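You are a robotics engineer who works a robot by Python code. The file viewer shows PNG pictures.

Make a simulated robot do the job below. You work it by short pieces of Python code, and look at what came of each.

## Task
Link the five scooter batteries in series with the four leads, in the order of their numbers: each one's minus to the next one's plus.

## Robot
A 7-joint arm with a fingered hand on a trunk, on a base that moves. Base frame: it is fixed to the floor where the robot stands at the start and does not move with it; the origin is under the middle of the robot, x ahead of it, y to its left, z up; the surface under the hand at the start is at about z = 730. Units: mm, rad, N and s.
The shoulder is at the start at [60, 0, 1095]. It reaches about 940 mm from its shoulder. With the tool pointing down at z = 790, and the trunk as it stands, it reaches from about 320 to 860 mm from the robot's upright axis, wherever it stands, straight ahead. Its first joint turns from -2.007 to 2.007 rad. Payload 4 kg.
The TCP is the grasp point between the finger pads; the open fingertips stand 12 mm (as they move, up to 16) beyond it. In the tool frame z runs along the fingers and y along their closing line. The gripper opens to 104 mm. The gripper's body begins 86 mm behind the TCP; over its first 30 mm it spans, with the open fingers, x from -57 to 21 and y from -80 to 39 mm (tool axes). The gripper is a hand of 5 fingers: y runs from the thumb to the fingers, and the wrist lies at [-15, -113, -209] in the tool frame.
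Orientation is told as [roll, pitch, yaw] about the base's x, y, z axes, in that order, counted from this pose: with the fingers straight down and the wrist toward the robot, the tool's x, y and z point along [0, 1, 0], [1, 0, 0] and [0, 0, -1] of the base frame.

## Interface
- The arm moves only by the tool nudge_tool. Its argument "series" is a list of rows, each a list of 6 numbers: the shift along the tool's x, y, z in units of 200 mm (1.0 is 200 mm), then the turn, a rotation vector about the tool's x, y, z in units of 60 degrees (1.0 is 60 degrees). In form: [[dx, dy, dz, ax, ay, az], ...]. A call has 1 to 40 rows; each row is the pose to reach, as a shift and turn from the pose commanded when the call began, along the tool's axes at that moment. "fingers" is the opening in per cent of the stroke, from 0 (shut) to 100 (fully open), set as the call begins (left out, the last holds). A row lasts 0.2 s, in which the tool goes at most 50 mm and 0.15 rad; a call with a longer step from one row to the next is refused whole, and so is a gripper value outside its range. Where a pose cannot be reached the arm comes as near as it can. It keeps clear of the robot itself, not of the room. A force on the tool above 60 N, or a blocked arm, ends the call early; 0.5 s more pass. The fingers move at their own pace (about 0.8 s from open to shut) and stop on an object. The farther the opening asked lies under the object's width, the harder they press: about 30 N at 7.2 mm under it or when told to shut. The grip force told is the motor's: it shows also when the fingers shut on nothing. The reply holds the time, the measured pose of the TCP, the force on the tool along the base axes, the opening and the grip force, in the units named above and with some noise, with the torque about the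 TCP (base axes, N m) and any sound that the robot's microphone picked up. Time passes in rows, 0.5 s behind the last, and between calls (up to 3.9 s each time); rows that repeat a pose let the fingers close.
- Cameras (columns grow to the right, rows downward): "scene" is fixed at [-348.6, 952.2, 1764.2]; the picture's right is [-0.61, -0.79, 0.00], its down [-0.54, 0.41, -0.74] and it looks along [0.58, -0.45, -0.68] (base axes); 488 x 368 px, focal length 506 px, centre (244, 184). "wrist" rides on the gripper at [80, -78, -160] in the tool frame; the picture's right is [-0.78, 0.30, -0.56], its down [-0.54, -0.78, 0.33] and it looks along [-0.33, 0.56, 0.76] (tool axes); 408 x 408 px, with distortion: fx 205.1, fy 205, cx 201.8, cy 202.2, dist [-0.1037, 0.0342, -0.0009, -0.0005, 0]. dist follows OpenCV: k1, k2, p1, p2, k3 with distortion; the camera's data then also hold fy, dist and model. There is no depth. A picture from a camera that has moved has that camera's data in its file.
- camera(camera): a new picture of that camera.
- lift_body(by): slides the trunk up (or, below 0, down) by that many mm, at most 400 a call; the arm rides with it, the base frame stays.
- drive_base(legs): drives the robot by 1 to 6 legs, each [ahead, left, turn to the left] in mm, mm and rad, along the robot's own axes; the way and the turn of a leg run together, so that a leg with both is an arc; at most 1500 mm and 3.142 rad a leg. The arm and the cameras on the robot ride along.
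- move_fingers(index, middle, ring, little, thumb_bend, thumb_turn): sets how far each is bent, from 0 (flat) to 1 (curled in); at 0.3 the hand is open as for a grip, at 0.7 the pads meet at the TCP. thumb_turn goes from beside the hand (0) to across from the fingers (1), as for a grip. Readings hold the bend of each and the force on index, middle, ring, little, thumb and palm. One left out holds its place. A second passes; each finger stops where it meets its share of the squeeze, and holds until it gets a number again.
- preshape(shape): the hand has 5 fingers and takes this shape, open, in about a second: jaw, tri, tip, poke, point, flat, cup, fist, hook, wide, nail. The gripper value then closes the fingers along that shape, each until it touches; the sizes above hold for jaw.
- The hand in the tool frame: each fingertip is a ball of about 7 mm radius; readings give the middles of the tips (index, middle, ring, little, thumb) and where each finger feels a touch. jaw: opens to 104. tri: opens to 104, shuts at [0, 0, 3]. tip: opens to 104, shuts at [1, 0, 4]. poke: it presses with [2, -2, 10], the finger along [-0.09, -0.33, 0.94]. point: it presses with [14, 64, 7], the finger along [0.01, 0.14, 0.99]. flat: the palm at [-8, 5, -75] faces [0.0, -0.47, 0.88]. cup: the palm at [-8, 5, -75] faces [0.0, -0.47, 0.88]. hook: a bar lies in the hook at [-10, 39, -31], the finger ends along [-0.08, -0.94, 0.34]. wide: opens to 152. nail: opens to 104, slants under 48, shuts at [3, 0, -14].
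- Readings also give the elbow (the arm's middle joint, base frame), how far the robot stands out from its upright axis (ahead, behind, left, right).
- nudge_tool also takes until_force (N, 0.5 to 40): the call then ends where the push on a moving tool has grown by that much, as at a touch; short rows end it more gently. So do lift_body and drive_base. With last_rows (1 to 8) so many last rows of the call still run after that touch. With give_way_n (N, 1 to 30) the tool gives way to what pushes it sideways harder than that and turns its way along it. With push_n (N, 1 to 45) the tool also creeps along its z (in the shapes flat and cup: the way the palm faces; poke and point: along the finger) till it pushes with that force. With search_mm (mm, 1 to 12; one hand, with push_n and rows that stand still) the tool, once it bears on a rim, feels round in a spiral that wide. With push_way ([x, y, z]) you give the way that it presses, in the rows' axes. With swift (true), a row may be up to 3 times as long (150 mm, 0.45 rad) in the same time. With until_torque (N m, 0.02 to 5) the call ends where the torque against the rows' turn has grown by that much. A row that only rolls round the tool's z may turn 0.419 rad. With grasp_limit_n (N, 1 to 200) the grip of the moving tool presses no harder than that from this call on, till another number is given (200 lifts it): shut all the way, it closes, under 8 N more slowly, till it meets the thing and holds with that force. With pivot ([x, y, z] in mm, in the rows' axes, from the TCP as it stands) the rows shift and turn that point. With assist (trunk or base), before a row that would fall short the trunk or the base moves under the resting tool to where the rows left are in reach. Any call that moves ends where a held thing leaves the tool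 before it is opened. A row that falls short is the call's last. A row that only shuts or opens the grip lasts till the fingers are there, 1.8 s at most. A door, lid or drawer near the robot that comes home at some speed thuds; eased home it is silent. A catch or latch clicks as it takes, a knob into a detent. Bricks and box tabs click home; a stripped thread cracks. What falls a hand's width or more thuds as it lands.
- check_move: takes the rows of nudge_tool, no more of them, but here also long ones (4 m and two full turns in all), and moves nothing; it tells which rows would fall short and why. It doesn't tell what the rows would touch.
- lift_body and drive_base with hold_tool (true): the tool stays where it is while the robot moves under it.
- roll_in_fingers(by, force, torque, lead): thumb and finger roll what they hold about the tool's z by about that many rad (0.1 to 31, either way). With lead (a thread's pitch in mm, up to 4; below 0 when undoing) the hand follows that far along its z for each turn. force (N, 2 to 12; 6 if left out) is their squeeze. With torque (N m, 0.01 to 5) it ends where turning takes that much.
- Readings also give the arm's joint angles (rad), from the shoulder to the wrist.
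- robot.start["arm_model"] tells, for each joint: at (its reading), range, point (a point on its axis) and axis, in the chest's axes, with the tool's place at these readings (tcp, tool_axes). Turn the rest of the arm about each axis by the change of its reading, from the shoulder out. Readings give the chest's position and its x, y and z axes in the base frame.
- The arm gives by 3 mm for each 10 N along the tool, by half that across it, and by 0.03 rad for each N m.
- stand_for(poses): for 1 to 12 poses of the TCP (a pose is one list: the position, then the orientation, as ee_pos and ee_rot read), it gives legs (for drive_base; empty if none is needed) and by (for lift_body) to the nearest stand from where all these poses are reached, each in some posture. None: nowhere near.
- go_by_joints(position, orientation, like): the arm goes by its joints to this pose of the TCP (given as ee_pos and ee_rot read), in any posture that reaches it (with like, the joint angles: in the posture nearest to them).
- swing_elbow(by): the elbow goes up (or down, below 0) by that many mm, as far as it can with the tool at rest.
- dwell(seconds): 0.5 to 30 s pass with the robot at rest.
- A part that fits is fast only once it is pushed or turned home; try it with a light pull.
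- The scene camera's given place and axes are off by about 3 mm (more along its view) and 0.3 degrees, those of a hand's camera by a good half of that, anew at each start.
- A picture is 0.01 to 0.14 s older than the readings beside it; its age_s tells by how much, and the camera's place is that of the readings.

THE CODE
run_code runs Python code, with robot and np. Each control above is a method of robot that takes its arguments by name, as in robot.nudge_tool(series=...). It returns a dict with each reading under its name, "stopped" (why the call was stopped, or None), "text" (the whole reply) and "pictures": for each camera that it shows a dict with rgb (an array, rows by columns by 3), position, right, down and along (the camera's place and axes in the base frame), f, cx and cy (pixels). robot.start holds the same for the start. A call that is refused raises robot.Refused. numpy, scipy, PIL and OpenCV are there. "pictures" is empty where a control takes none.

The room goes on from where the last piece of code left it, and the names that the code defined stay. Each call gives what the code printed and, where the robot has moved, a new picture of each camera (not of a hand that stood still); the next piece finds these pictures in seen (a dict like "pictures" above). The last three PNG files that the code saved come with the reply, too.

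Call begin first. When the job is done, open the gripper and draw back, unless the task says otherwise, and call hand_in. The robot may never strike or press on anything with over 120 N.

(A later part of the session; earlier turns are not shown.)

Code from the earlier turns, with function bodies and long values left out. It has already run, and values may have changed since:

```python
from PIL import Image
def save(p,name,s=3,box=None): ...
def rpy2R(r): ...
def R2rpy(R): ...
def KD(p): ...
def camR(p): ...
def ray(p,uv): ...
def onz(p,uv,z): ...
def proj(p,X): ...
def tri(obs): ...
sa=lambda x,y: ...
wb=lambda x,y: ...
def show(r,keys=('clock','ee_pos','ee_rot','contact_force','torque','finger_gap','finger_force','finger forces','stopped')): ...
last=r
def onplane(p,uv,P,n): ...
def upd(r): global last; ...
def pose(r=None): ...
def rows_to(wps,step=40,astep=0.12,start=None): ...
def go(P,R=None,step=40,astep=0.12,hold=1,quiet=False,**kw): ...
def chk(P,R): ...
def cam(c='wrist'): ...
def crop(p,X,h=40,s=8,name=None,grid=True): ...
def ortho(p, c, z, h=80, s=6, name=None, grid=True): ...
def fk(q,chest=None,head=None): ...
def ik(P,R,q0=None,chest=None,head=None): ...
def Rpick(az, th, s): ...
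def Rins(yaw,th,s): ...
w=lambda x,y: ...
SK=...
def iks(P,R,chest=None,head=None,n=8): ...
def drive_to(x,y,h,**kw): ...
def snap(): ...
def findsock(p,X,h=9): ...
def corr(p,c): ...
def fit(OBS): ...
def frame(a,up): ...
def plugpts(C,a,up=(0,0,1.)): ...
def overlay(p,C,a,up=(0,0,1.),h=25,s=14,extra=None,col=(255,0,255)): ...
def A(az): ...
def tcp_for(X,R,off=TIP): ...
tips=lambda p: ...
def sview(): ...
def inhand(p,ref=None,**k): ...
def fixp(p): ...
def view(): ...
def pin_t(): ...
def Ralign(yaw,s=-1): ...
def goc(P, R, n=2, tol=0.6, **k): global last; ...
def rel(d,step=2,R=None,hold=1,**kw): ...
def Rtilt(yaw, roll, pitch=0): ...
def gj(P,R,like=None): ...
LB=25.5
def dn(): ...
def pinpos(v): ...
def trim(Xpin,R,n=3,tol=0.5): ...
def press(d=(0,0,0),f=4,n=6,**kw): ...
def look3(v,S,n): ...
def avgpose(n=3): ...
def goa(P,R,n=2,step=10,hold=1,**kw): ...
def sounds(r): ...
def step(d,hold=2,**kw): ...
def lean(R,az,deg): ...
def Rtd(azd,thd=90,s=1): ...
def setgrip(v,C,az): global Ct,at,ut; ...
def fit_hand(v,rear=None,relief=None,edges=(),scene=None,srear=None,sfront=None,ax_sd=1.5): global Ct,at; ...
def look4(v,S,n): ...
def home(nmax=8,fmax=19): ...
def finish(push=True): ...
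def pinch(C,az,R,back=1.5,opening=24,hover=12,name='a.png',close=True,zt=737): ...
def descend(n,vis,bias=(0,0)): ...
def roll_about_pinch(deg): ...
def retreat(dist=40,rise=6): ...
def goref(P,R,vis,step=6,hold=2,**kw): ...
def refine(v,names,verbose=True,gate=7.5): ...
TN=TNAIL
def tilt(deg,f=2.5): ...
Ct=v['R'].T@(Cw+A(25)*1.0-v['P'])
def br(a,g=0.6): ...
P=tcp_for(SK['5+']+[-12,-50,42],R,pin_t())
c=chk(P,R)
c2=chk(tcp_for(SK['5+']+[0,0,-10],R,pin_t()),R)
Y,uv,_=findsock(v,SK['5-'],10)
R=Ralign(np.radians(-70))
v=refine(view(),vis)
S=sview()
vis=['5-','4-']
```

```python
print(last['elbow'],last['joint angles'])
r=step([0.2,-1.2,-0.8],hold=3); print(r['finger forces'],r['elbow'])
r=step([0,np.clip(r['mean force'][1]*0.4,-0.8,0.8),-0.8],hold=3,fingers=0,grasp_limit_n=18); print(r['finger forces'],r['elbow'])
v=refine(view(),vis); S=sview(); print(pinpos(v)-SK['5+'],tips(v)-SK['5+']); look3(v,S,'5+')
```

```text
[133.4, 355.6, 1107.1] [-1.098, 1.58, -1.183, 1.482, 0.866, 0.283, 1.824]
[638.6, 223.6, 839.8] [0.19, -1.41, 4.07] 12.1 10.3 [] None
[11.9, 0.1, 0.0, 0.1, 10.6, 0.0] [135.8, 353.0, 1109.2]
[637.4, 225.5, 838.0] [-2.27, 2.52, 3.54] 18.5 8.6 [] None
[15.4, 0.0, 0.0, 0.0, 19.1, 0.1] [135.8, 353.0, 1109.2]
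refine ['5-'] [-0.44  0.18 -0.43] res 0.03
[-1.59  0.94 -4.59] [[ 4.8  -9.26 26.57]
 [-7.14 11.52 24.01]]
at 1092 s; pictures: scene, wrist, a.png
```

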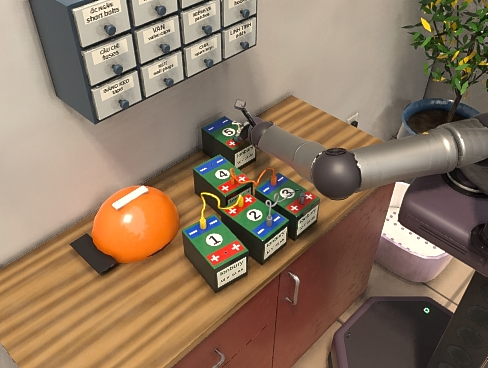

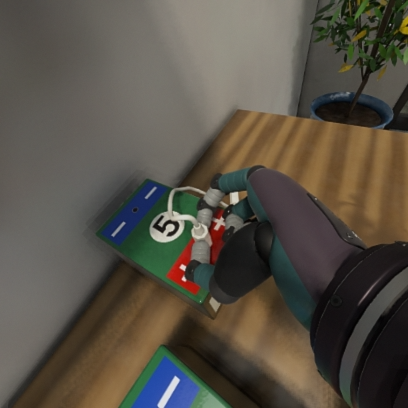

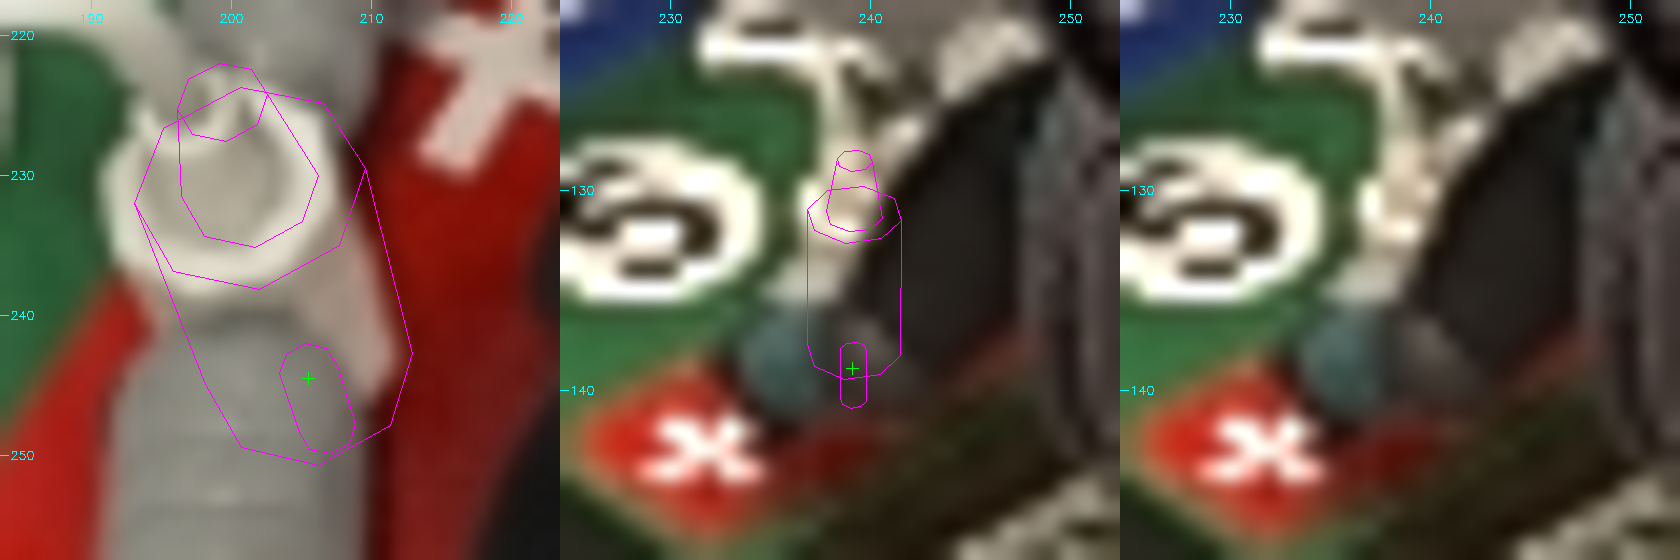

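```python
print(last['fingertips'],last.get('touch'),last['bend'])
r=step([-1.2,1.0,-0.6],hold=3); print(r['finger forces'])
r=home(3,16)
print(last['fingertips'],last.get('touch'),last['bend'])
v=refine(view(),vis); S=sview(); print(pinpos(v)-SK['5+'],tips(v)-SK['5+'])
ims=[np.hstack([overlay(v,SK['5+']+[0,0,LB/2+4],np.array([0,0,-1.]),up=(1,0,0),h=25,s=12,extra=tips(v)),overlay(S,SK['5+']+[0,0,LB/2+4],np.array([0,0,-1.]),up=(1,0,0),h=15,s=20)])]
Image.fromarray(np.vstack(ims)).save('a.png')
```

```text
[[8.2, 10.1, -14.2], [-8.4, -2.8, -58.1], [-25.1, -4.8, -64.0], [-36.6, -5.8, -69.6], [3.4, -13.5, -15.1]] [[6.0, 6.0, -11.1], None, None, None, [1.4, -9.7, -12.2]] [0.75, 1.0, 1.0, 1.0, 0.5, 1.0]
[637.5, 223.2, 838.6] [0.33, -0.44, 2.75] 18.6 8.4 [] None
[18.7, 0.0, 0.0, 0.0, 14.9, 0.0]
[638.1, 222.5, 837.6] [1.94, -3.23, 5.09] 18.1 9.2 [] None
    [18.7, 0.1, 0.0, 0.0, 15.3, 0.0]
[638.1, 222.3, 837.1] [1.88, -3.63, 6.63] 18.5 9.7 [] None
    [18.3, 0.1, 0.0, 0.0, 15.5, 0.0]
[636.9, 222.4, 836.0] [1.29, -3.48, 7.87] 18.0 10.0 [] None
    [18.8, 0.0, 0.1, 0.0, 16.3, 0.1]
[[3.8, 11.4, -13.9], [-8.4, -2.8, -58.1], [-25.1, -4.8, -64.0], [-36.6, -5.8, -69.6], [4.9, -14.3, -14.8]] [[0.8, 6.2, -10.6], None, None, None, [2.6, -6.9, -10.6]] [0.74, 1.0, 1.0, 1.0, 0.5, 1.0]
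refine ['5-'] [-0.53  0.97 -0.72] res 0.06
[-0.28 -2.   -6.71] [[  3.88 -14.38  21.09]
 [ -4.79   9.8   22.76]]
at 1096 s; pictures: scene, wrist, a.png
```

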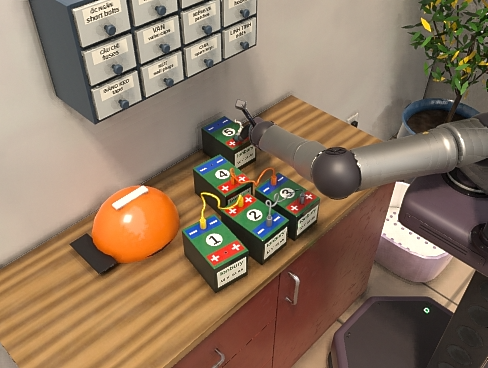

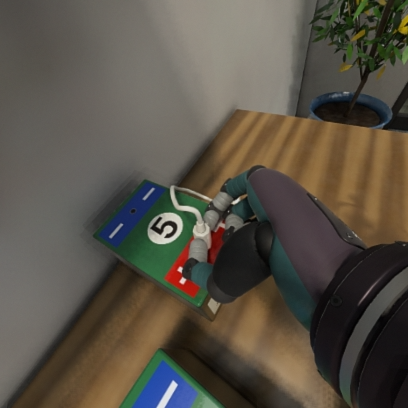

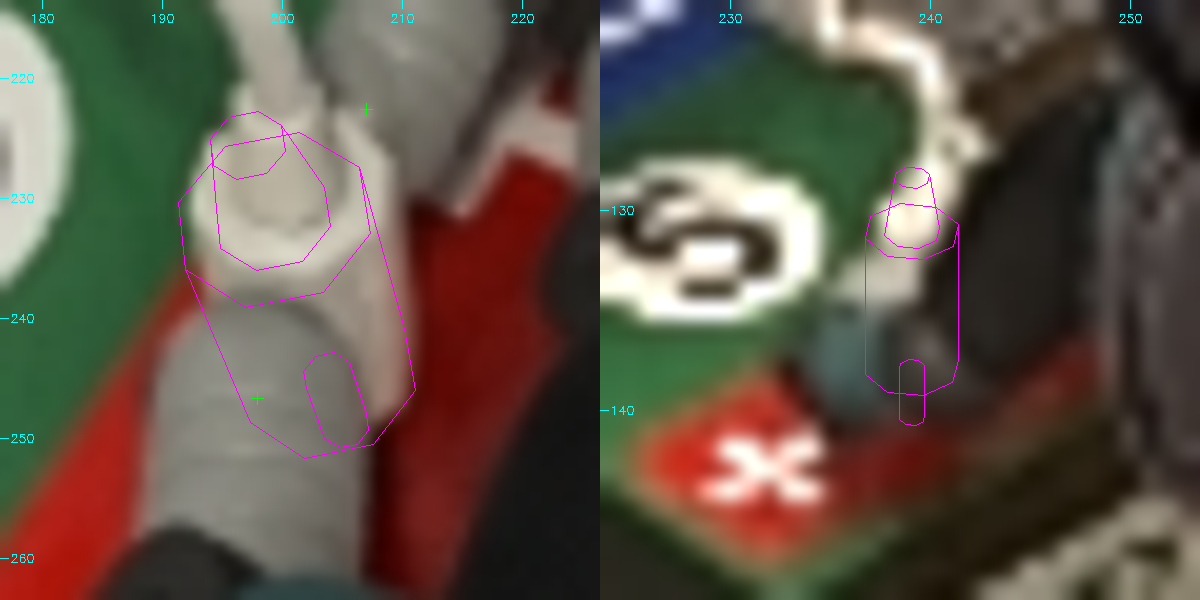

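```python
def push_home(n=8,fmax=17,lat=(0,0)):
    for i in range(n):
        r=step([lat[0],lat[1],-1.4]); print('   ',r['finger forces'])
        if sounds(r) or r['mean force'][2]>fmax or r['stopped'] or max(r['finger forces'][1:4])>2: break
    return r
r=push_home(5,lat=(0.1,0.15))
print(last['fingertips'],last.get('touch'),last['bend'])
v=refine(view(),vis); S=sview(); print(pinpos(v)-SK['5+'],tips(v)-SK['5+'])
ims=[np.hstack([overlay(v,SK['5+']+[0,0,LB/2],np.array([0,0,-1.]),up=(1,0,0),h=25,s=12,extra=tips(v)),overlay(S,SK['5+']+[0,0,LB/2],np.array([0,0,-1.]),up=(1,0,0),h=15,s=20)])]
Image.fromarray(np.vstack(ims)).save('a.png')
```

```text
[638.6, 222.9, 834.7] [0.83, -2.59, 8.01] 18.3 10.2 [] None
    [17.7, 0.0, 0.1, 0.1, 15.8, 0.1]
[638.2, 222.7, 834.7] [1.53, -1.89, 10.04] 18.2 9.9 [] None
    [18.4, 0.0, 0.0, 0.0, 16.8, 0.1]
[638.6, 223.1, 833.7] [0.21, -1.93, 12.21] 17.8 9.9 [] None
    [18.5, 0.1, 0.0, 0.0, 17.7, 0.0]
[638.9, 223.5, 831.8] [0.49, -0.95, 11.11] 18.0 10.1 ['heard: snap'] None
    [19.4, 0.0, 0.0, 0.1, 18.9, 0.0]
[[2.8, 10.5, -13.4], [-8.4, -2.8, -58.1], [-25.1, -4.8, -64.0], [-36.6, -5.8, -69.6], [3.9, -14.4, -15.3]] [[0.5, 5.8, -10.8], None, None, None, [1.5, -9.3, -10.6]] [0.74, 1.0, 1.0, 1.0, 0.5, 1.0]
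refine ['5-'] [ 0.07  1.03 -0.22] res 0.04
[  0.36  -1.16 -11.96] [[  3.87 -12.81  14.79]
 [ -5.25  10.34  17.15]]
at 1099 s; pictures: scene, wrist, a.png
```

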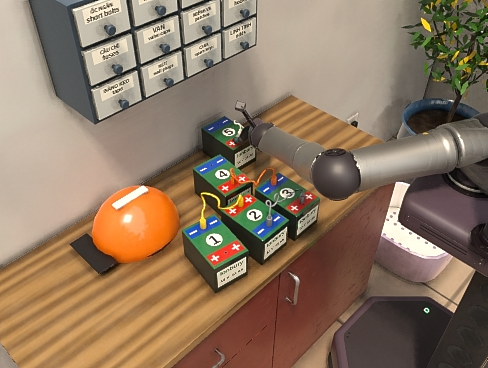

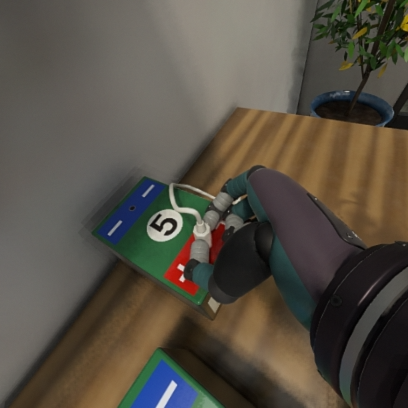

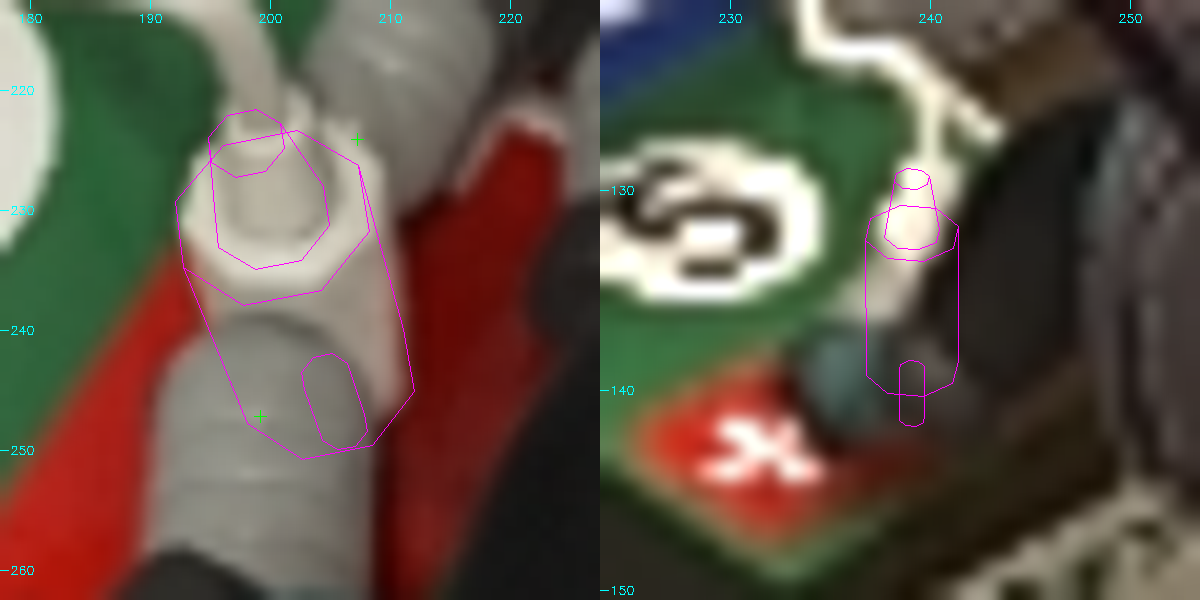

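```python
finish()
rel([0,0,5],3); rel(A(-160)*32+[0,0,16],6); rel(A(-140)*25+[0,0,50],12); print(last['joint angles'],last['elbow'])
v=refine(view(),vis); S=sview()
ims=[np.hstack([overlay(v,SK['5+']+[0,0,LB/2],np.array([0,0,-1.]),up=(1,0,0),h=25,s=12),overlay(S,SK['5+']+[0,0,LB/2],np.array([0,0,-1.]),up=(1,0,0),h=15,s=20)])]
Image.fromarray(np.vstack(ims)).save('a.png')
```

```text
[639.1, 223.7, 831.5] [-0.14, -0.7, 10.11] 18.2 10.1 [] None
[639.1, 224.0, 831.8] [-0.03, -1.07, 5.97] 17.5 10.0 [] None
[638.9, 224.0, 832.0] [1.26, -0.05, 2.82] 18.8 10.0 [] None
[638.8, 224.0, 832.3] [1.52, 0.58, 1.11] 17.9 9.3 [] None
[638.5, 223.6, 833.6] [1.01, 1.09, 1.39] 16.3 9.0 [] None
[639.0, 222.3, 833.6] [1.58, 1.0, 2.9] 18.2 8.2 [] None
[639.3, 223.1, 833.9] [1.49, -0.45, -1.36] 17.8 8.2 [] None
[639.2, 223.0, 833.8] [2.13, -2.14, -0.45] 17.8 8.2 [] None
[639.2, 222.7, 833.7] [1.53, -0.93, -3.1] 17.9 8.2 [] None
[639.5, 222.8, 833.6] [0.57, -1.45, -1.83] 17.6 8.2 [] None
clock:1109.1 | ee_pos:[639.4, 223.1, 833.8] | ee_rot:[0.789, 0.011, -1.223] | contact_force:[0.0, -0.4, 0.6] | torque:[-0.01, -0.01, 0.01] | finger_gap:33.1 | finger_force:0.1 | finger forces:[0.1, 0.0, 0.0, 0.0, 0.0, 0.1] | stopped:None
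[]
clock:1109.9 | ee_pos:[638.5, 224.0, 838.7] | ee_rot:[0.785, 0.01, -1.222] | contact_force:[0.9, -0.3, -0.3] | torque:[0.01, 0.02, 0.0] | finger_gap:33.1 | finger_force:0.0 | finger forces:[0.1, 0.1, 0.0, 0.0, 0.1, 0.1] | stopped:None
clock:1111.4 | ee_pos:[608.0, 212.4, 854.1] | ee_rot:[0.788, 0.01, -1.221] | contact_force:[-0.4, 1.0, 0.4] | torque:[0.01, 0.02, -0.02] | finger_gap:33.1 | finger_force:0.1 | finger forces:[0.1, 0.0, 0.0, 0.1, 0.0, 0.0] | stopped:None
clock:1112.9 | ee_pos:[589.0, 196.5, 904.5] | ee_rot:[0.788, 0.01, -1.219] | contact_force:[0.3, 0.0, 0.3] | torque:[-0.02, 0.0, 0.01] | finger_gap:33.1 | finger_force:0.1 | finger forces:[0.0, 0.0, 0.0, 0.1, 0.0, 0.0] | stopped:None
[-1.182, 1.325, -1.143, 1.756, 0.822, 0.182, 1.667] [101.0, 350.2, 1197.2]
refine ['5-'] [-1.28 -0.6  -0.85] res 0.08
at 1113 s; pictures: scene, wrist, a.png
```

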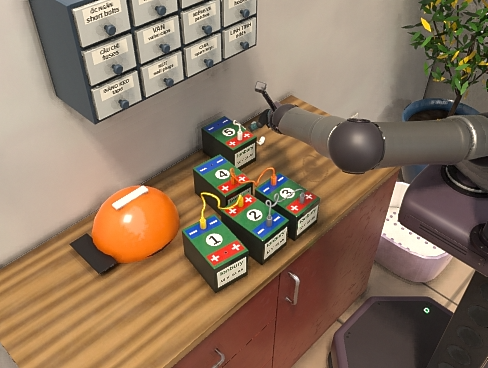

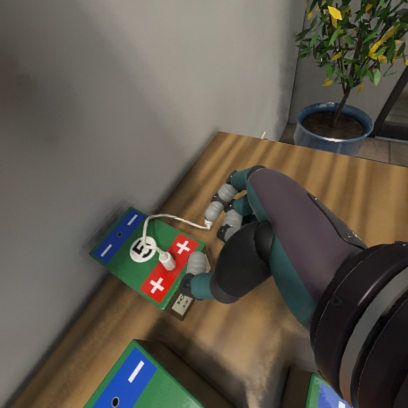

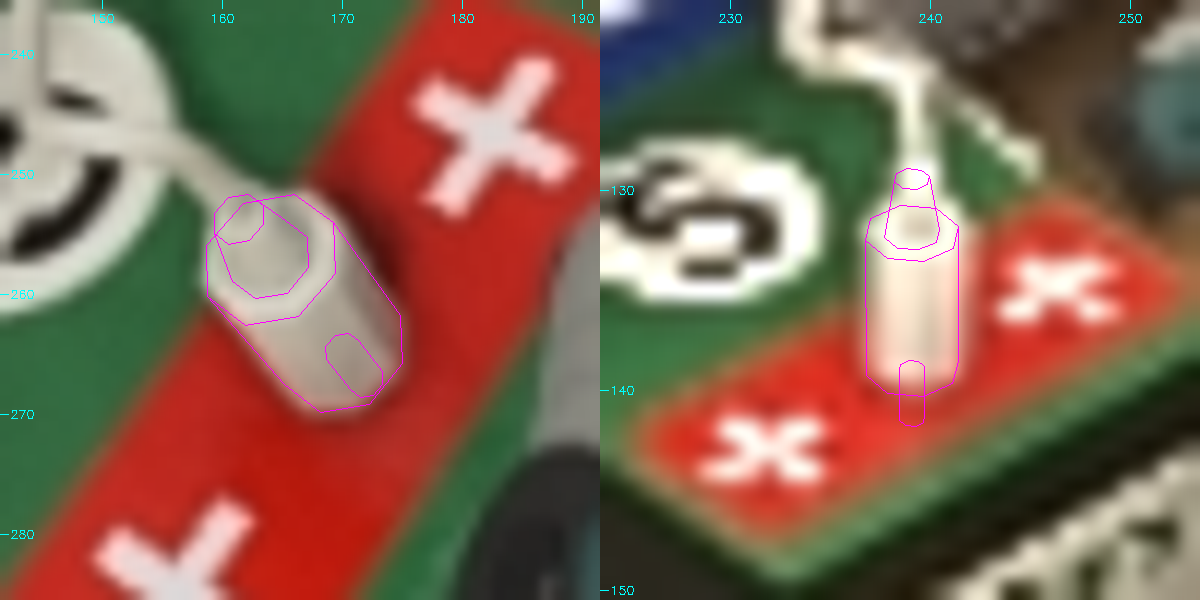

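```python
rel([-10,-60,15],15)
R=rpy2R([0.15,0,np.radians(20)]); P=np.array([620,40,880.])
gj(P,R,like=[0.2,1.0,0.1,1.5,-1.2,-0.5,1.2])
v=view(); S=sview(); Image.fromarray(np.hstack([ortho(v,(660,120),737,h=80,s=5),crop(v,[660,130,770],50,8)])).save('a.png')
```

```text
clock:1114.3 | ee_pos:[578.8, 139.1, 921.0] | ee_rot:[0.788, 0.011, -1.219] | contact_force:[-0.1, -0.3, 0.1] | torque:[-0.01, -0.01, -0.04] | finger_gap:33.1 | finger_force:0.1 | finger forces:[0.0, 0.0, 0.0, 0.0, 0.0, 0.1] | stopped:None
ik [ 0.06  0.91 -0.31  1.49 -1.79 -0.61  1.68] 0.01061003440016463
clock:1118.7 | ee_pos:[618.7, 40.5, 879.3] | ee_rot:[0.155, -0.001, 0.347] | contact_force:[0.0, 0.1, -0.1] | torque:[0.0, -0.03, 0.01] | finger_gap:33.1 | finger_force:0.1 | finger forces:[0.0, 0.0, 0.0, 0.1, 0.0, 0.0] | stopped:None
[0.035, 0.906, -0.342, 1.496, -1.763, -0.623, 1.676] [293.1, 48.4, 1327.7]
at 1119 s; pictures: scene, wrist, a.png
```

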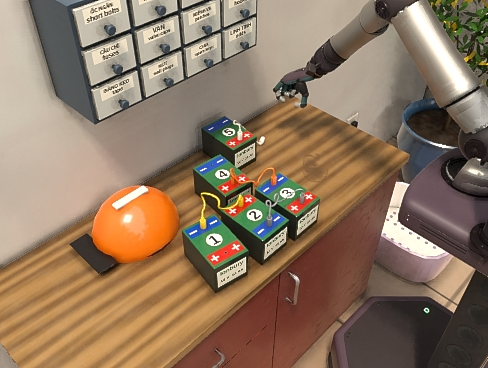

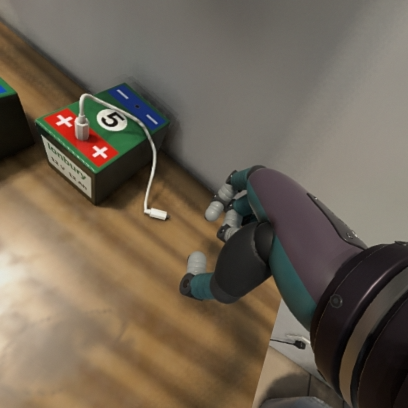

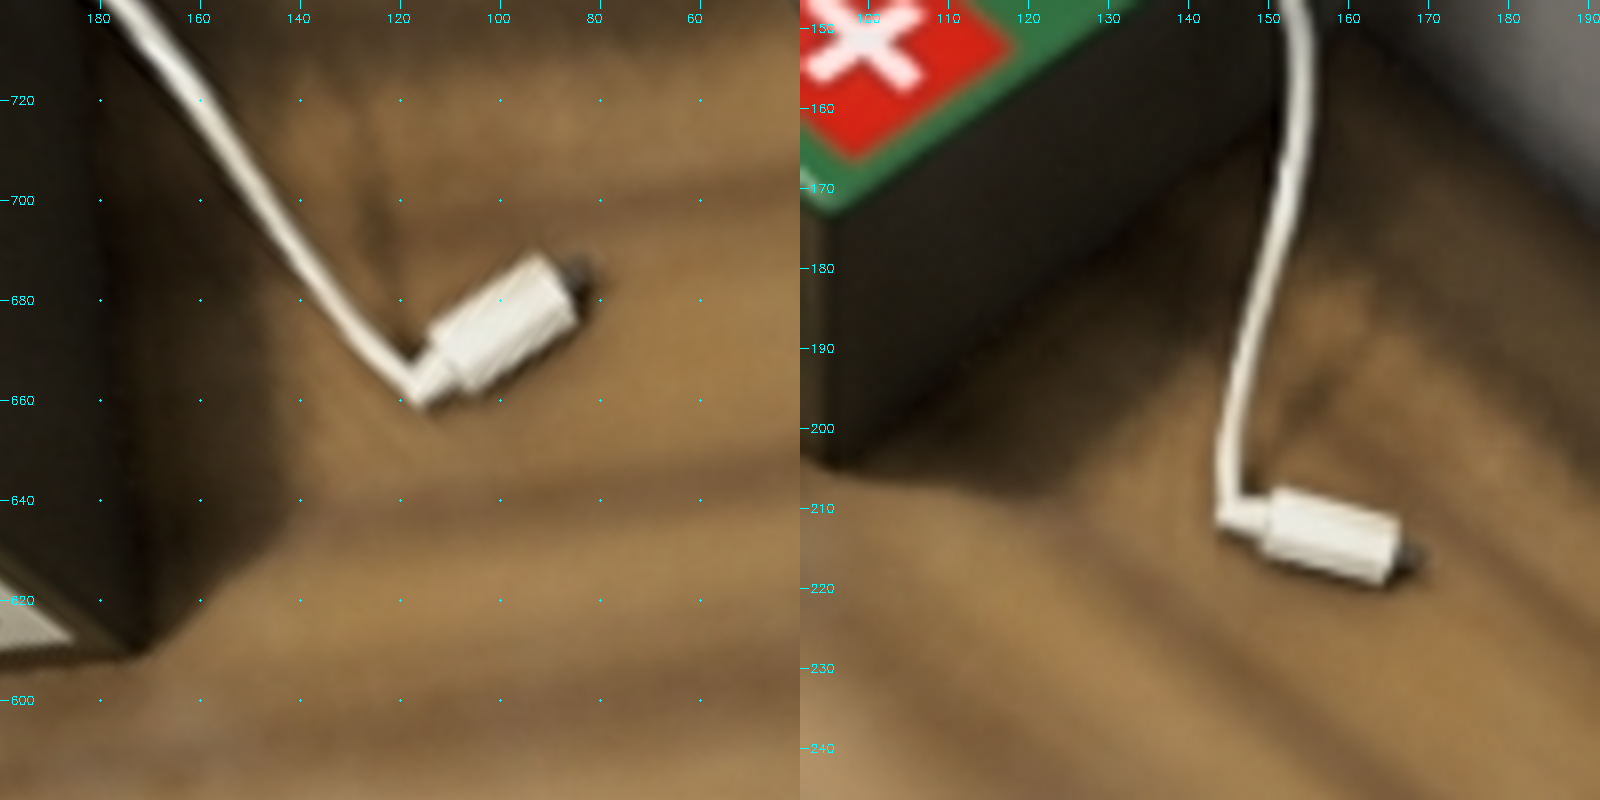

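```python
C=np.array([674.5,99.5,737]); az=-53; R=Rtd(az,97,-1)
goa(tcp_for(C+[0,-10,70],R,TN),R,step=15,fingers=24)
goa(tcp_for(C+[0,0,28],R,TN),R,step=6,until_force=3); print(last['joint angles'])
v=view(); Image.fromarray(np.hstack([overlay(v,C,A(az),h=28,s=10,extra=tips(v)),ortho(v,C[:2],737,h=35,s=8)])).save('a.png'); print(tips(v))
```

```text
clock:1122.1 | ee_pos:[676.0, 86.9, 792.9] | ee_rot:[0.114, 0.004, 0.646] | contact_force:[-0.1, -0.4, -1.0] | torque:[-0.02, -0.01, 0.01] | finger_gap:24.5 | finger_force:0.0 | finger forces:[0.1, 0.0, 0.0, 0.0, 0.0, 0.1] | stopped:None
clock:1125.4 | ee_pos:[674.8, 100.6, 749.4] | ee_rot:[0.126, 0.0, 0.65] | contact_force:[0.3, -0.3, 0.1] | torque:[0.0, 0.02, 0.0] | finger_gap:24.5 | finger_force:0.1 | finger forces:[0.0, 0.0, 0.1, 0.0, 0.0, 0.1] | stopped:None
[0.042, 1.332, -0.267, 1.033, -1.817, -0.693, 1.581]
[[688.87 112.68 762.32]
 [657.87  89.18 764.57]]
at 1125 s; pictures: scene, wrist, a.png
```

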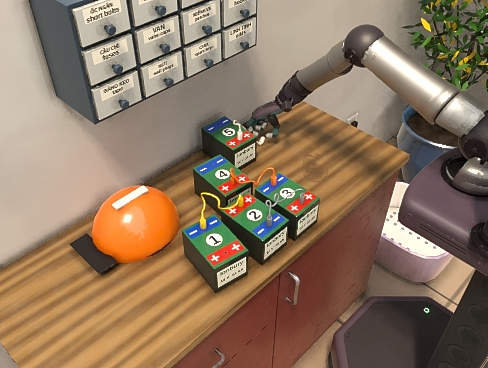

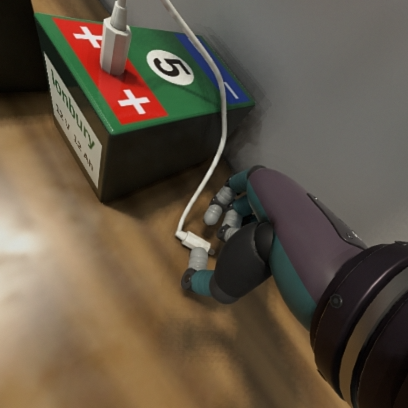

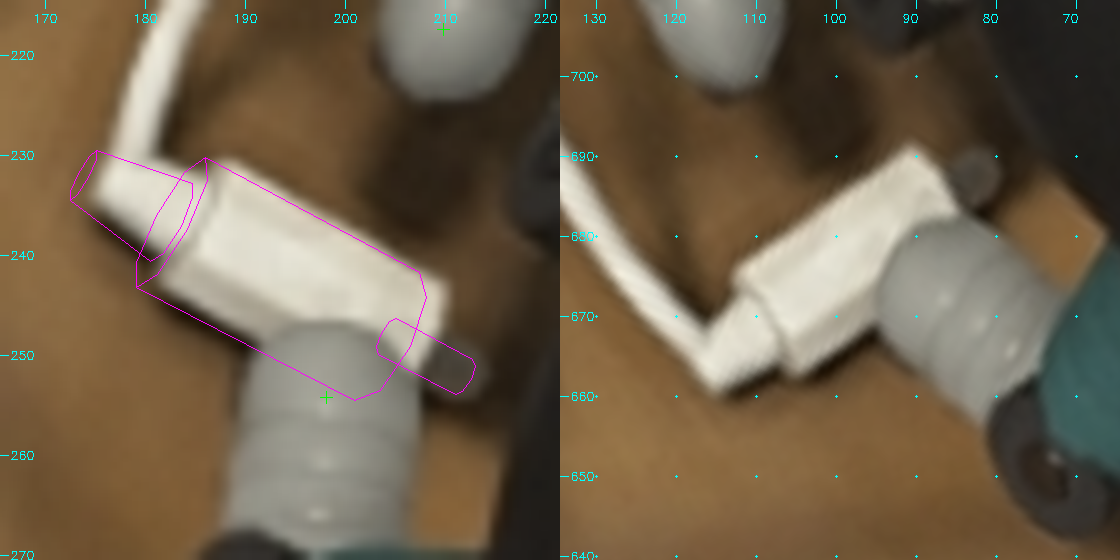

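```python
C=np.array([676.0,98.3,737])
v=pinch(C,az,R,back=3.0,opening=23,hover=10)
```

```text
clock:1127.6 | ee_pos:[673.1, 100.3, 732.8] | ee_rot:[0.126, 0.0, 0.644] | contact_force:[0.3, -0.7, 0.0] | torque:[-0.02, -0.03, -0.04] | finger_gap:24.5 | finger_force:0.0 | finger forces:[0.0, 0.1, 0.0, 0.0, 0.0, 0.0] | stopped:None
clock:1129.9 | ee_pos:[674.8, 100.1, 722.4] | ee_rot:[0.125, 0.0, 0.642] | contact_force:[0.3, -0.6, 1.1] | torque:[0.02, 0.0, 0.0] | finger_gap:24.1 | finger_force:0.0 | finger forces:[0.3, 0.1, 0.0, 0.0, 0.0, 0.0] | stopped:stopped in row 9: the force on the tool changed by as much as was asked; the commanded pose now lies on the row's line, as far along as the tool got
tips [[688.56 110.93 736.7 ]
 [657.35  87.72 738.95]]
clock:1132.4 | ee_pos:[673.7, 100.3, 721.6] | ee_rot:[0.125, -0.001, 0.642] | contact_force:[0.0, -0.2, 2.8] | torque:[0.06, 0.01, 0.01] | finger_gap:11.2 | finger_force:4.8 | finger forces:[7.4, 0.1, 0.0, 0.0, 5.6, 0.1] | stopped:None
[[2.6, 12.2, -13.5], [-8.6, -3.3, -56.9], [-25.2, -4.9, -63.8], [-37.1, -6.6, -70.2], [3.1, -13.2, -15.2]]
tips [[683.39 108.26 736.27]
 [662.9   93.25 737.98]]
at 1132 s; pictures: scene, wrist, a.png
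```

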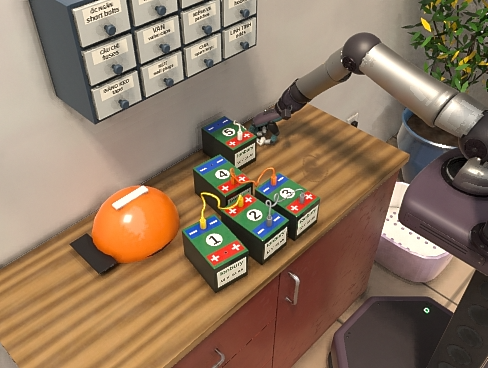

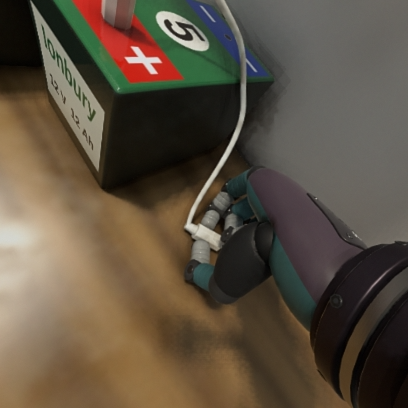

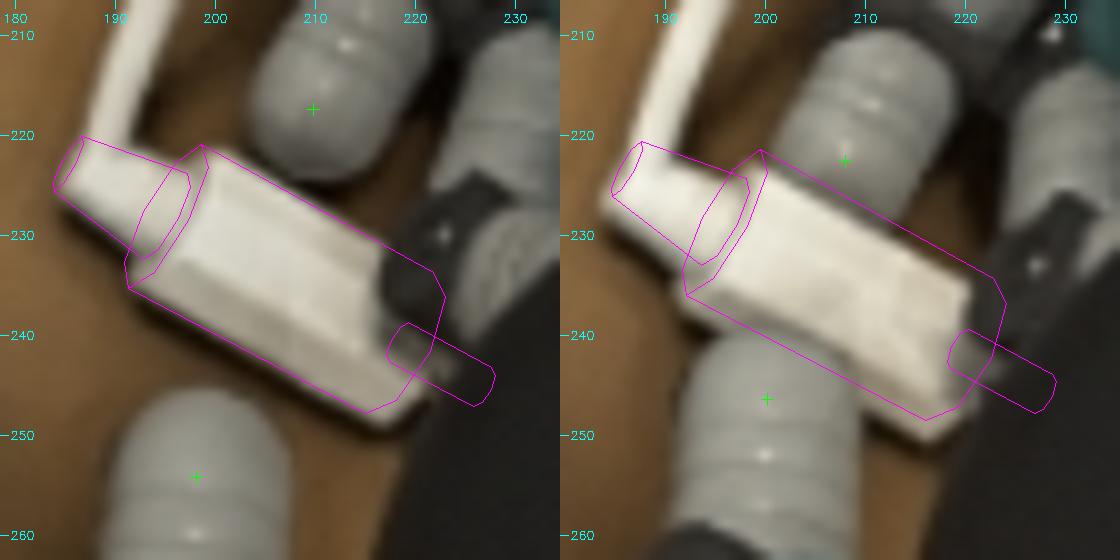

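```python
setgrip(v,np.array([675.2,98.3,737]),-53)
rel([0,0,7],3,grasp_limit_n=9)
G0=pose()[0]+pose()[1]@Ct
wp=[]
for t in np.linspace(0,1,5)[1:]:
    Rw=Rtd(-53+t*58,97-4*t,-1); G=G0*(1-t)+np.array([625,92,744])*t
    wp.append((tcp_for(G,Rw,Ct),Rw))
rows=rows_to(wp,6,0.07); c=robot.check_move(series=rows)['text']; print(len(rows),c)
if c.startswith('every'):
    r=upd(robot.nudge_tool(series=rows+[rows[-1]],until_force=4)); show(r); print(r['joint angles'],r['elbow'])
v=view(); Image.fromarray(np.hstack([inhand(v,h=28,s=10),ortho(v,(620,110),737,h=70,s=4)])).save('a.png')
```

```text
[ -0.34  -0.8  -14.63] [-0.99  0.   -0.12]
clock:1133.3 | ee_pos:[674.1, 99.3, 727.0] | ee_rot:[0.125, 0.0, 0.642] | contact_force:[-0.1, 0.6, 0.3] | torque:[0.01, -0.01, 0.01] | finger_gap:8.2 | finger_force:9.0 | finger forces:[8.3, 0.0, 0.0, 0.0, 8.3, 0.0] | stopped:None
16 every row is in reach
fingertips at the last pose, as now bent (base frame): [[621.0, 104.0, 744.0], [635.0, 92.0, 788.0], [653.0, 92.0, 794.0], [665.0, 91.0, 800.0], [624.0, 79.0, 746.0]]
clock:1137.1 | ee_pos:[622.6, 93.1, 731.0] | ee_rot:[0.052, 0.001, 1.661] | contact_force:[0.4, 0.5, 0.0] | torque:[-0.01, -0.02, 0.0] | finger_gap:8.2 | finger_force:8.9 | finger forces:[8.4, 0.1, 0.0, 0.0, 8.4, 0.0] | stopped:None
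[0.091, 1.525, -0.333, 0.653, -2.117, -1.312, 1.044] [368.9, 39.3, 1129.9]
at 1137 s; pictures: scene, wrist, a.png
```

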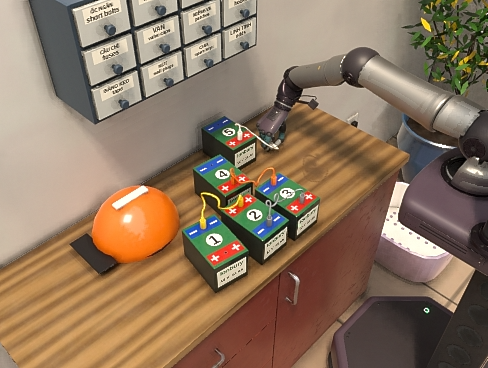

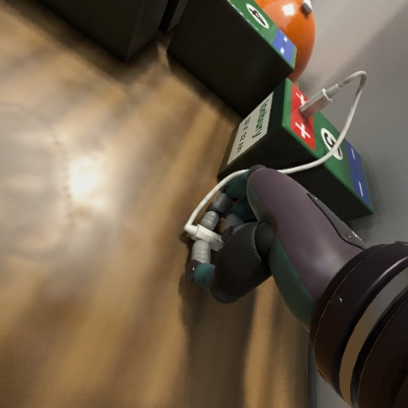

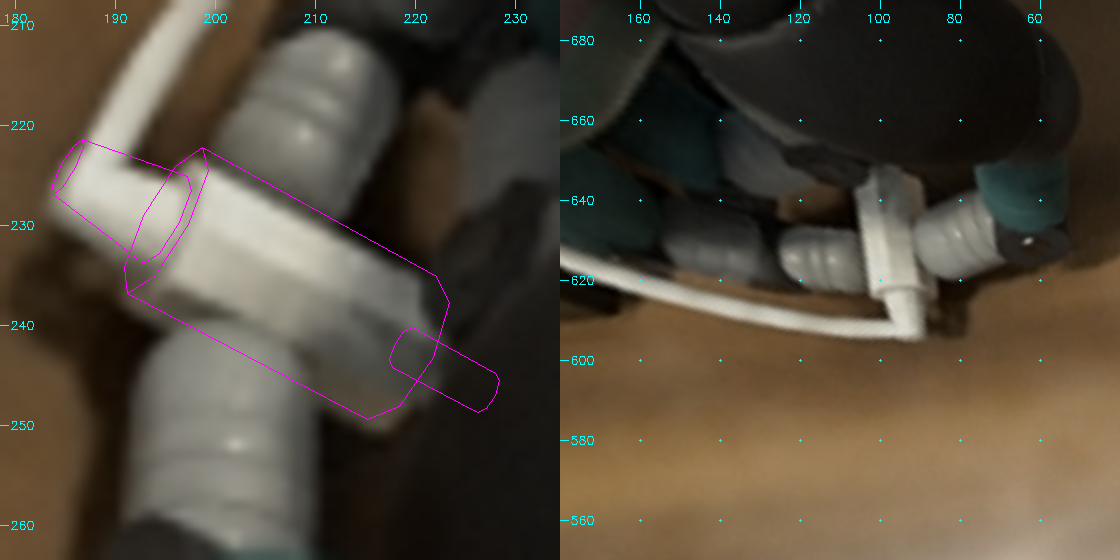

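```python
rel([0,0,-13],1.5,until_force=2)
r=upd(robot.nudge_tool(series=[[0]*6]*4,fingers=0,grasp_limit_n=3,push_n=2.5,push_way=dn()));show(r)
v=view(); Cw=v['P']+v['R']@Ct; print(Cw,tips(v)); ims=[overlay(v,Cw,A(5),h=30,s=8,extra=tips(v))]
for k in range(2):
    tilt(-13); v=view(); ims.append(overlay(v,Cw,A(5),h=30,s=8,extra=tips(v))); print(tips(v))
Image.fromarray(np.hstack(ims)).save('a.png')
```

```text
clock:1139.1 | ee_pos:[623.6, 92.9, 723.4] | ee_rot:[0.054, 0.001, 1.662] | contact_force:[0.5, -0.4, 0.8] | torque:[0.0, 0.01, -0.01] | finger_gap:8.2 | finger_force:9.1 | finger forces:[8.9, 0.0, 0.1, 0.0, 8.9, 0.0] | stopped:stopped in row 8: the force on the tool changed by as much as was asked; the commanded pose now lies on the row's line, as far along as the tool got
clock:1140.6 | ee_pos:[624.1, 92.8, 723.0] | ee_rot:[0.052, 0.0, 1.66] | contact_force:[0.0, -0.7, 3.1] | torque:[0.02, 0.01, -0.04] | finger_gap:9.1 | finger_force:3.1 | finger forces:[6.8, 0.0, 0.0, 0.0, 5.5, 0.1] | stopped:None
[624.3   92.91 737.8 ] [[619.39 104.91 736.75]
 [623.47  80.08 738.71]]
clock:1142.6 | ee_pos:[626.3, 93.7, 724.8] | ee_rot:[-0.173, 0.005, 1.664] | contact_force:[-1.2, 0.3, 3.2] | torque:[0.0, 0.03, -0.04] | finger_gap:8.5 | finger_force:3.2 | finger forces:[6.4, 0.0, 0.1, 0.0, 5.5, 0.0] | stopped:None
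[[618.67 102.22 738.22]
 [622.01  78.33 740.55]]
clock:1144.7 | ee_pos:[629.3, 94.2, 728.5] | ee_rot:[-0.399, 0.0, 1.659] | contact_force:[-0.8, 0.2, 2.1] | torque:[0.02, 0.0, 0.0] | finger_gap:8.4 | finger_force:3.1 | finger forces:[5.0, 0.1, 0.0, 0.0, 5.2, 0.0] | stopped:None
[[619.13 102.3  738.52]
 [621.88  78.35 740.97]]
at 1145 s; pictures: scene, wrist, a.png
```

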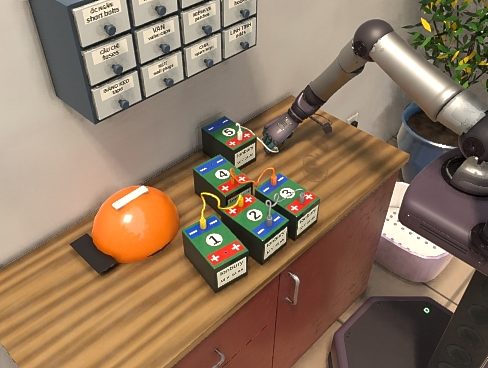

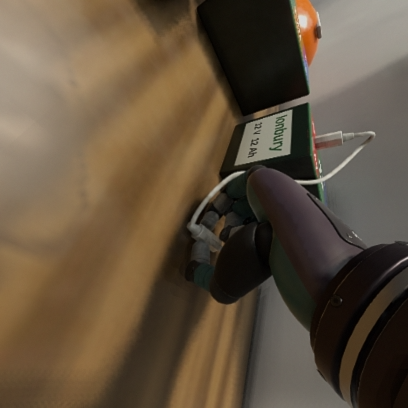

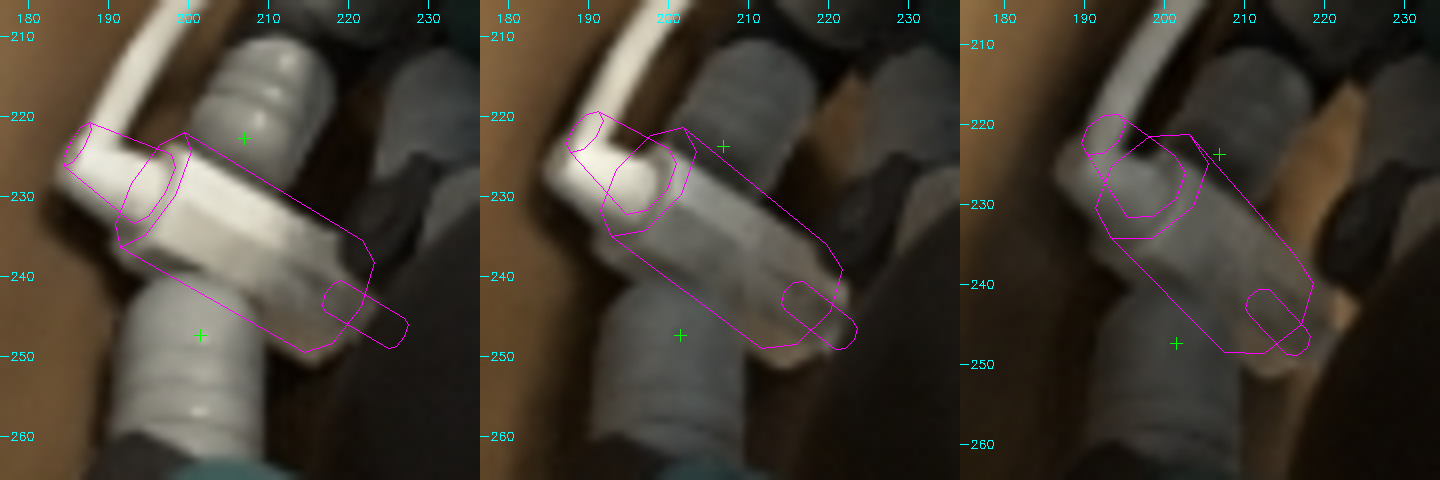

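```python
ims=[]
for k in range(2):
    tilt(-12.5); v=view(); ims.append(overlay(v,Cw,A(5),h=30,s=8,extra=tips(v))); print(tips(v))
Image.fromarray(br(np.hstack(ims),0.75)).save('a.png'); print(last['joint angles'])
```

```text
clock:1146.8 | ee_pos:[632.0, 93.4, 730.0] | ee_rot:[-0.617, 0.004, 1.659] | contact_force:[-0.3, -0.2, 2.3] | torque:[-0.03, 0.04, -0.02] | finger_gap:8.4 | finger_force:3.1 | finger forces:[5.5, 0.0, 0.0, 0.1, 4.9, 0.0] | stopped:None
[[619.   102.55 739.25]
 [621.17  78.56 741.84]]
clock:1148.8 | ee_pos:[632.9, 93.6, 732.3] | ee_rot:[-0.835, 0.003, 1.658] | contact_force:[-0.6, 0.3, 1.7] | torque:[0.0, 0.1, 0.03] | finger_gap:8.4 | finger_force:2.9 | finger forces:[4.8, 0.1, 0.0, 0.0, 5.1, 0.0] | stopped:None
[[621.44 103.7  738.29]
 [623.03  79.66 740.8 ]]
[0.307, 1.311, 0.082, 1.41, -1.344, -0.77, -0.611]
at 1149 s; pictures: scene, wrist, a.png
```

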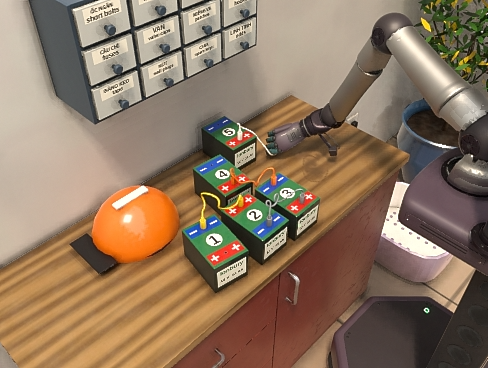

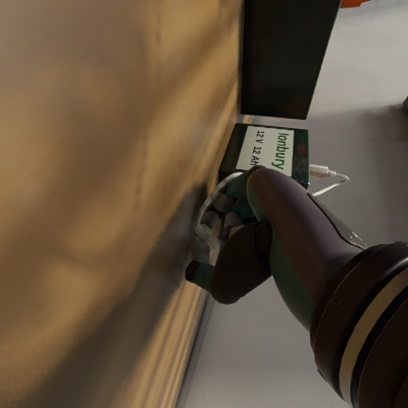

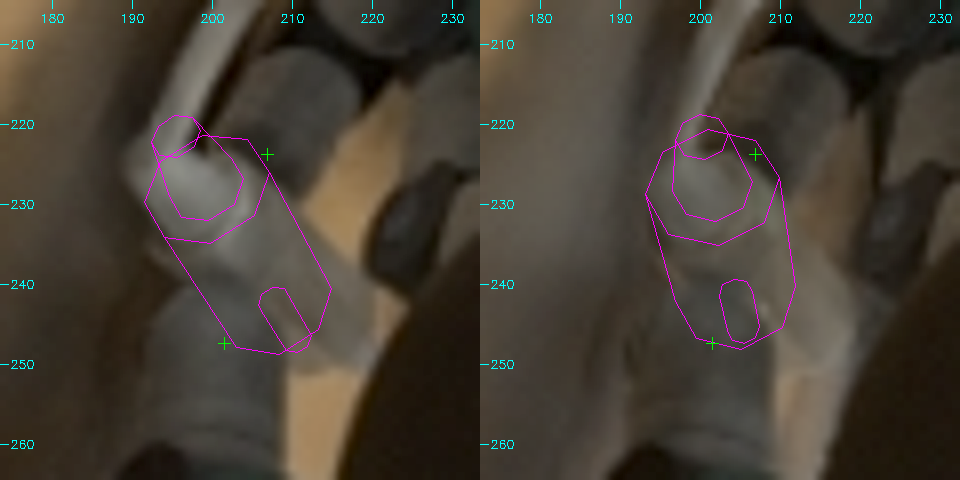

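```python
r=upd(robot.nudge_tool(series=[[0]*6]*3,fingers=12.5));show(r)
v=view(); print(tips(v))
Image.fromarray(br(np.hstack([overlay(v,Cw+[0,-2,-0.8],A(5),h=25,s=12,extra=tips(v)),crop(v,Cw,25,12)]),0.7)).save('a.png')
```

```text
clock:1150.2 | ee_pos:[633.3, 93.7, 731.8] | ee_rot:[-0.835, 0.003, 1.658] | contact_force:[0.1, -0.4, 0.0] | torque:[0.04, 0.04, -0.05] | finger_gap:14.1 | finger_force:0.1 | finger forces:[0.2, 0.1, 0.0, 0.1, 0.2, 0.0] | stopped:None
[[620.79 107.83 738.77]
 [622.74  78.19 739.57]]
at 1151 s; pictures: scene, wrist, a.png
```

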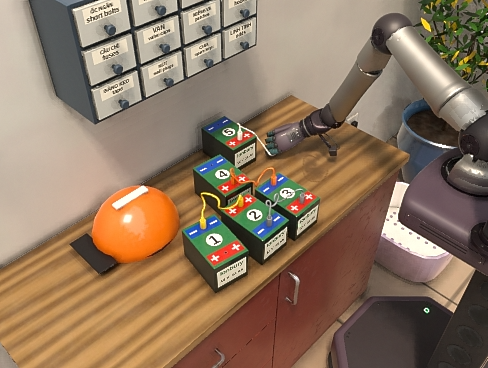

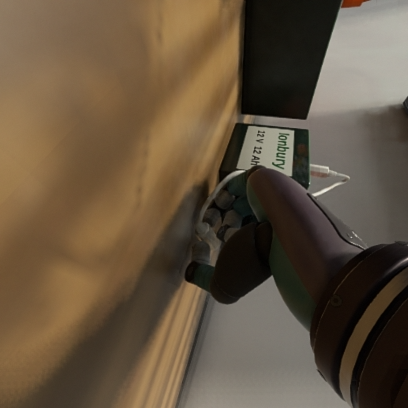

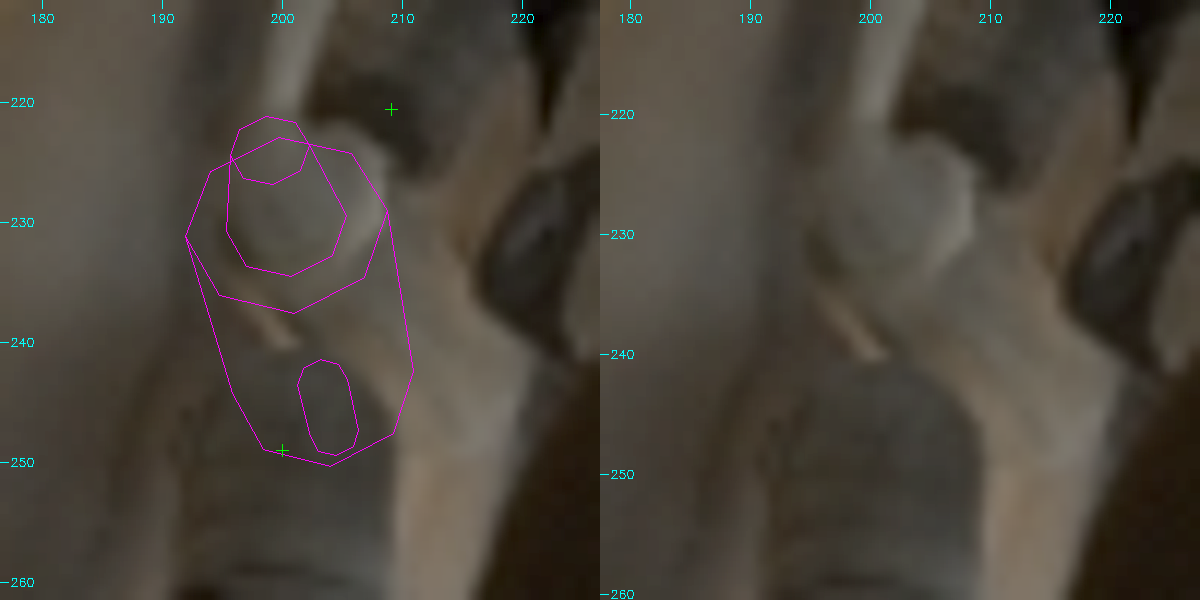

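```python
def avgview(n=5):
    vs=[view() for i in range(n)]; q=dict(vs[0]); q['rgb']=np.mean([x['rgb'] for x in vs],0).astype('u1'); return q
def stretch(a):
    a=a.astype(float); lo,hi=np.percentile(a,1),np.percentile(a,99.5); return np.clip((a-lo)/(hi-lo)*255,0,255).astype('u1')
v=avgview(); S=sview()
a=stretch(crop(v,Cw,30,12,grid=False)); b=crop(v,Cw,30,12); a[(b[:,:,1]==255)&(b[:,:,0]==0)]=(0,255,255)
Image.fromarray(np.hstack([a,crop(S,Cw+[0,30,30],30,12)])).save('a.png')
```

```text
at 1151 s; pictures: a.png
```

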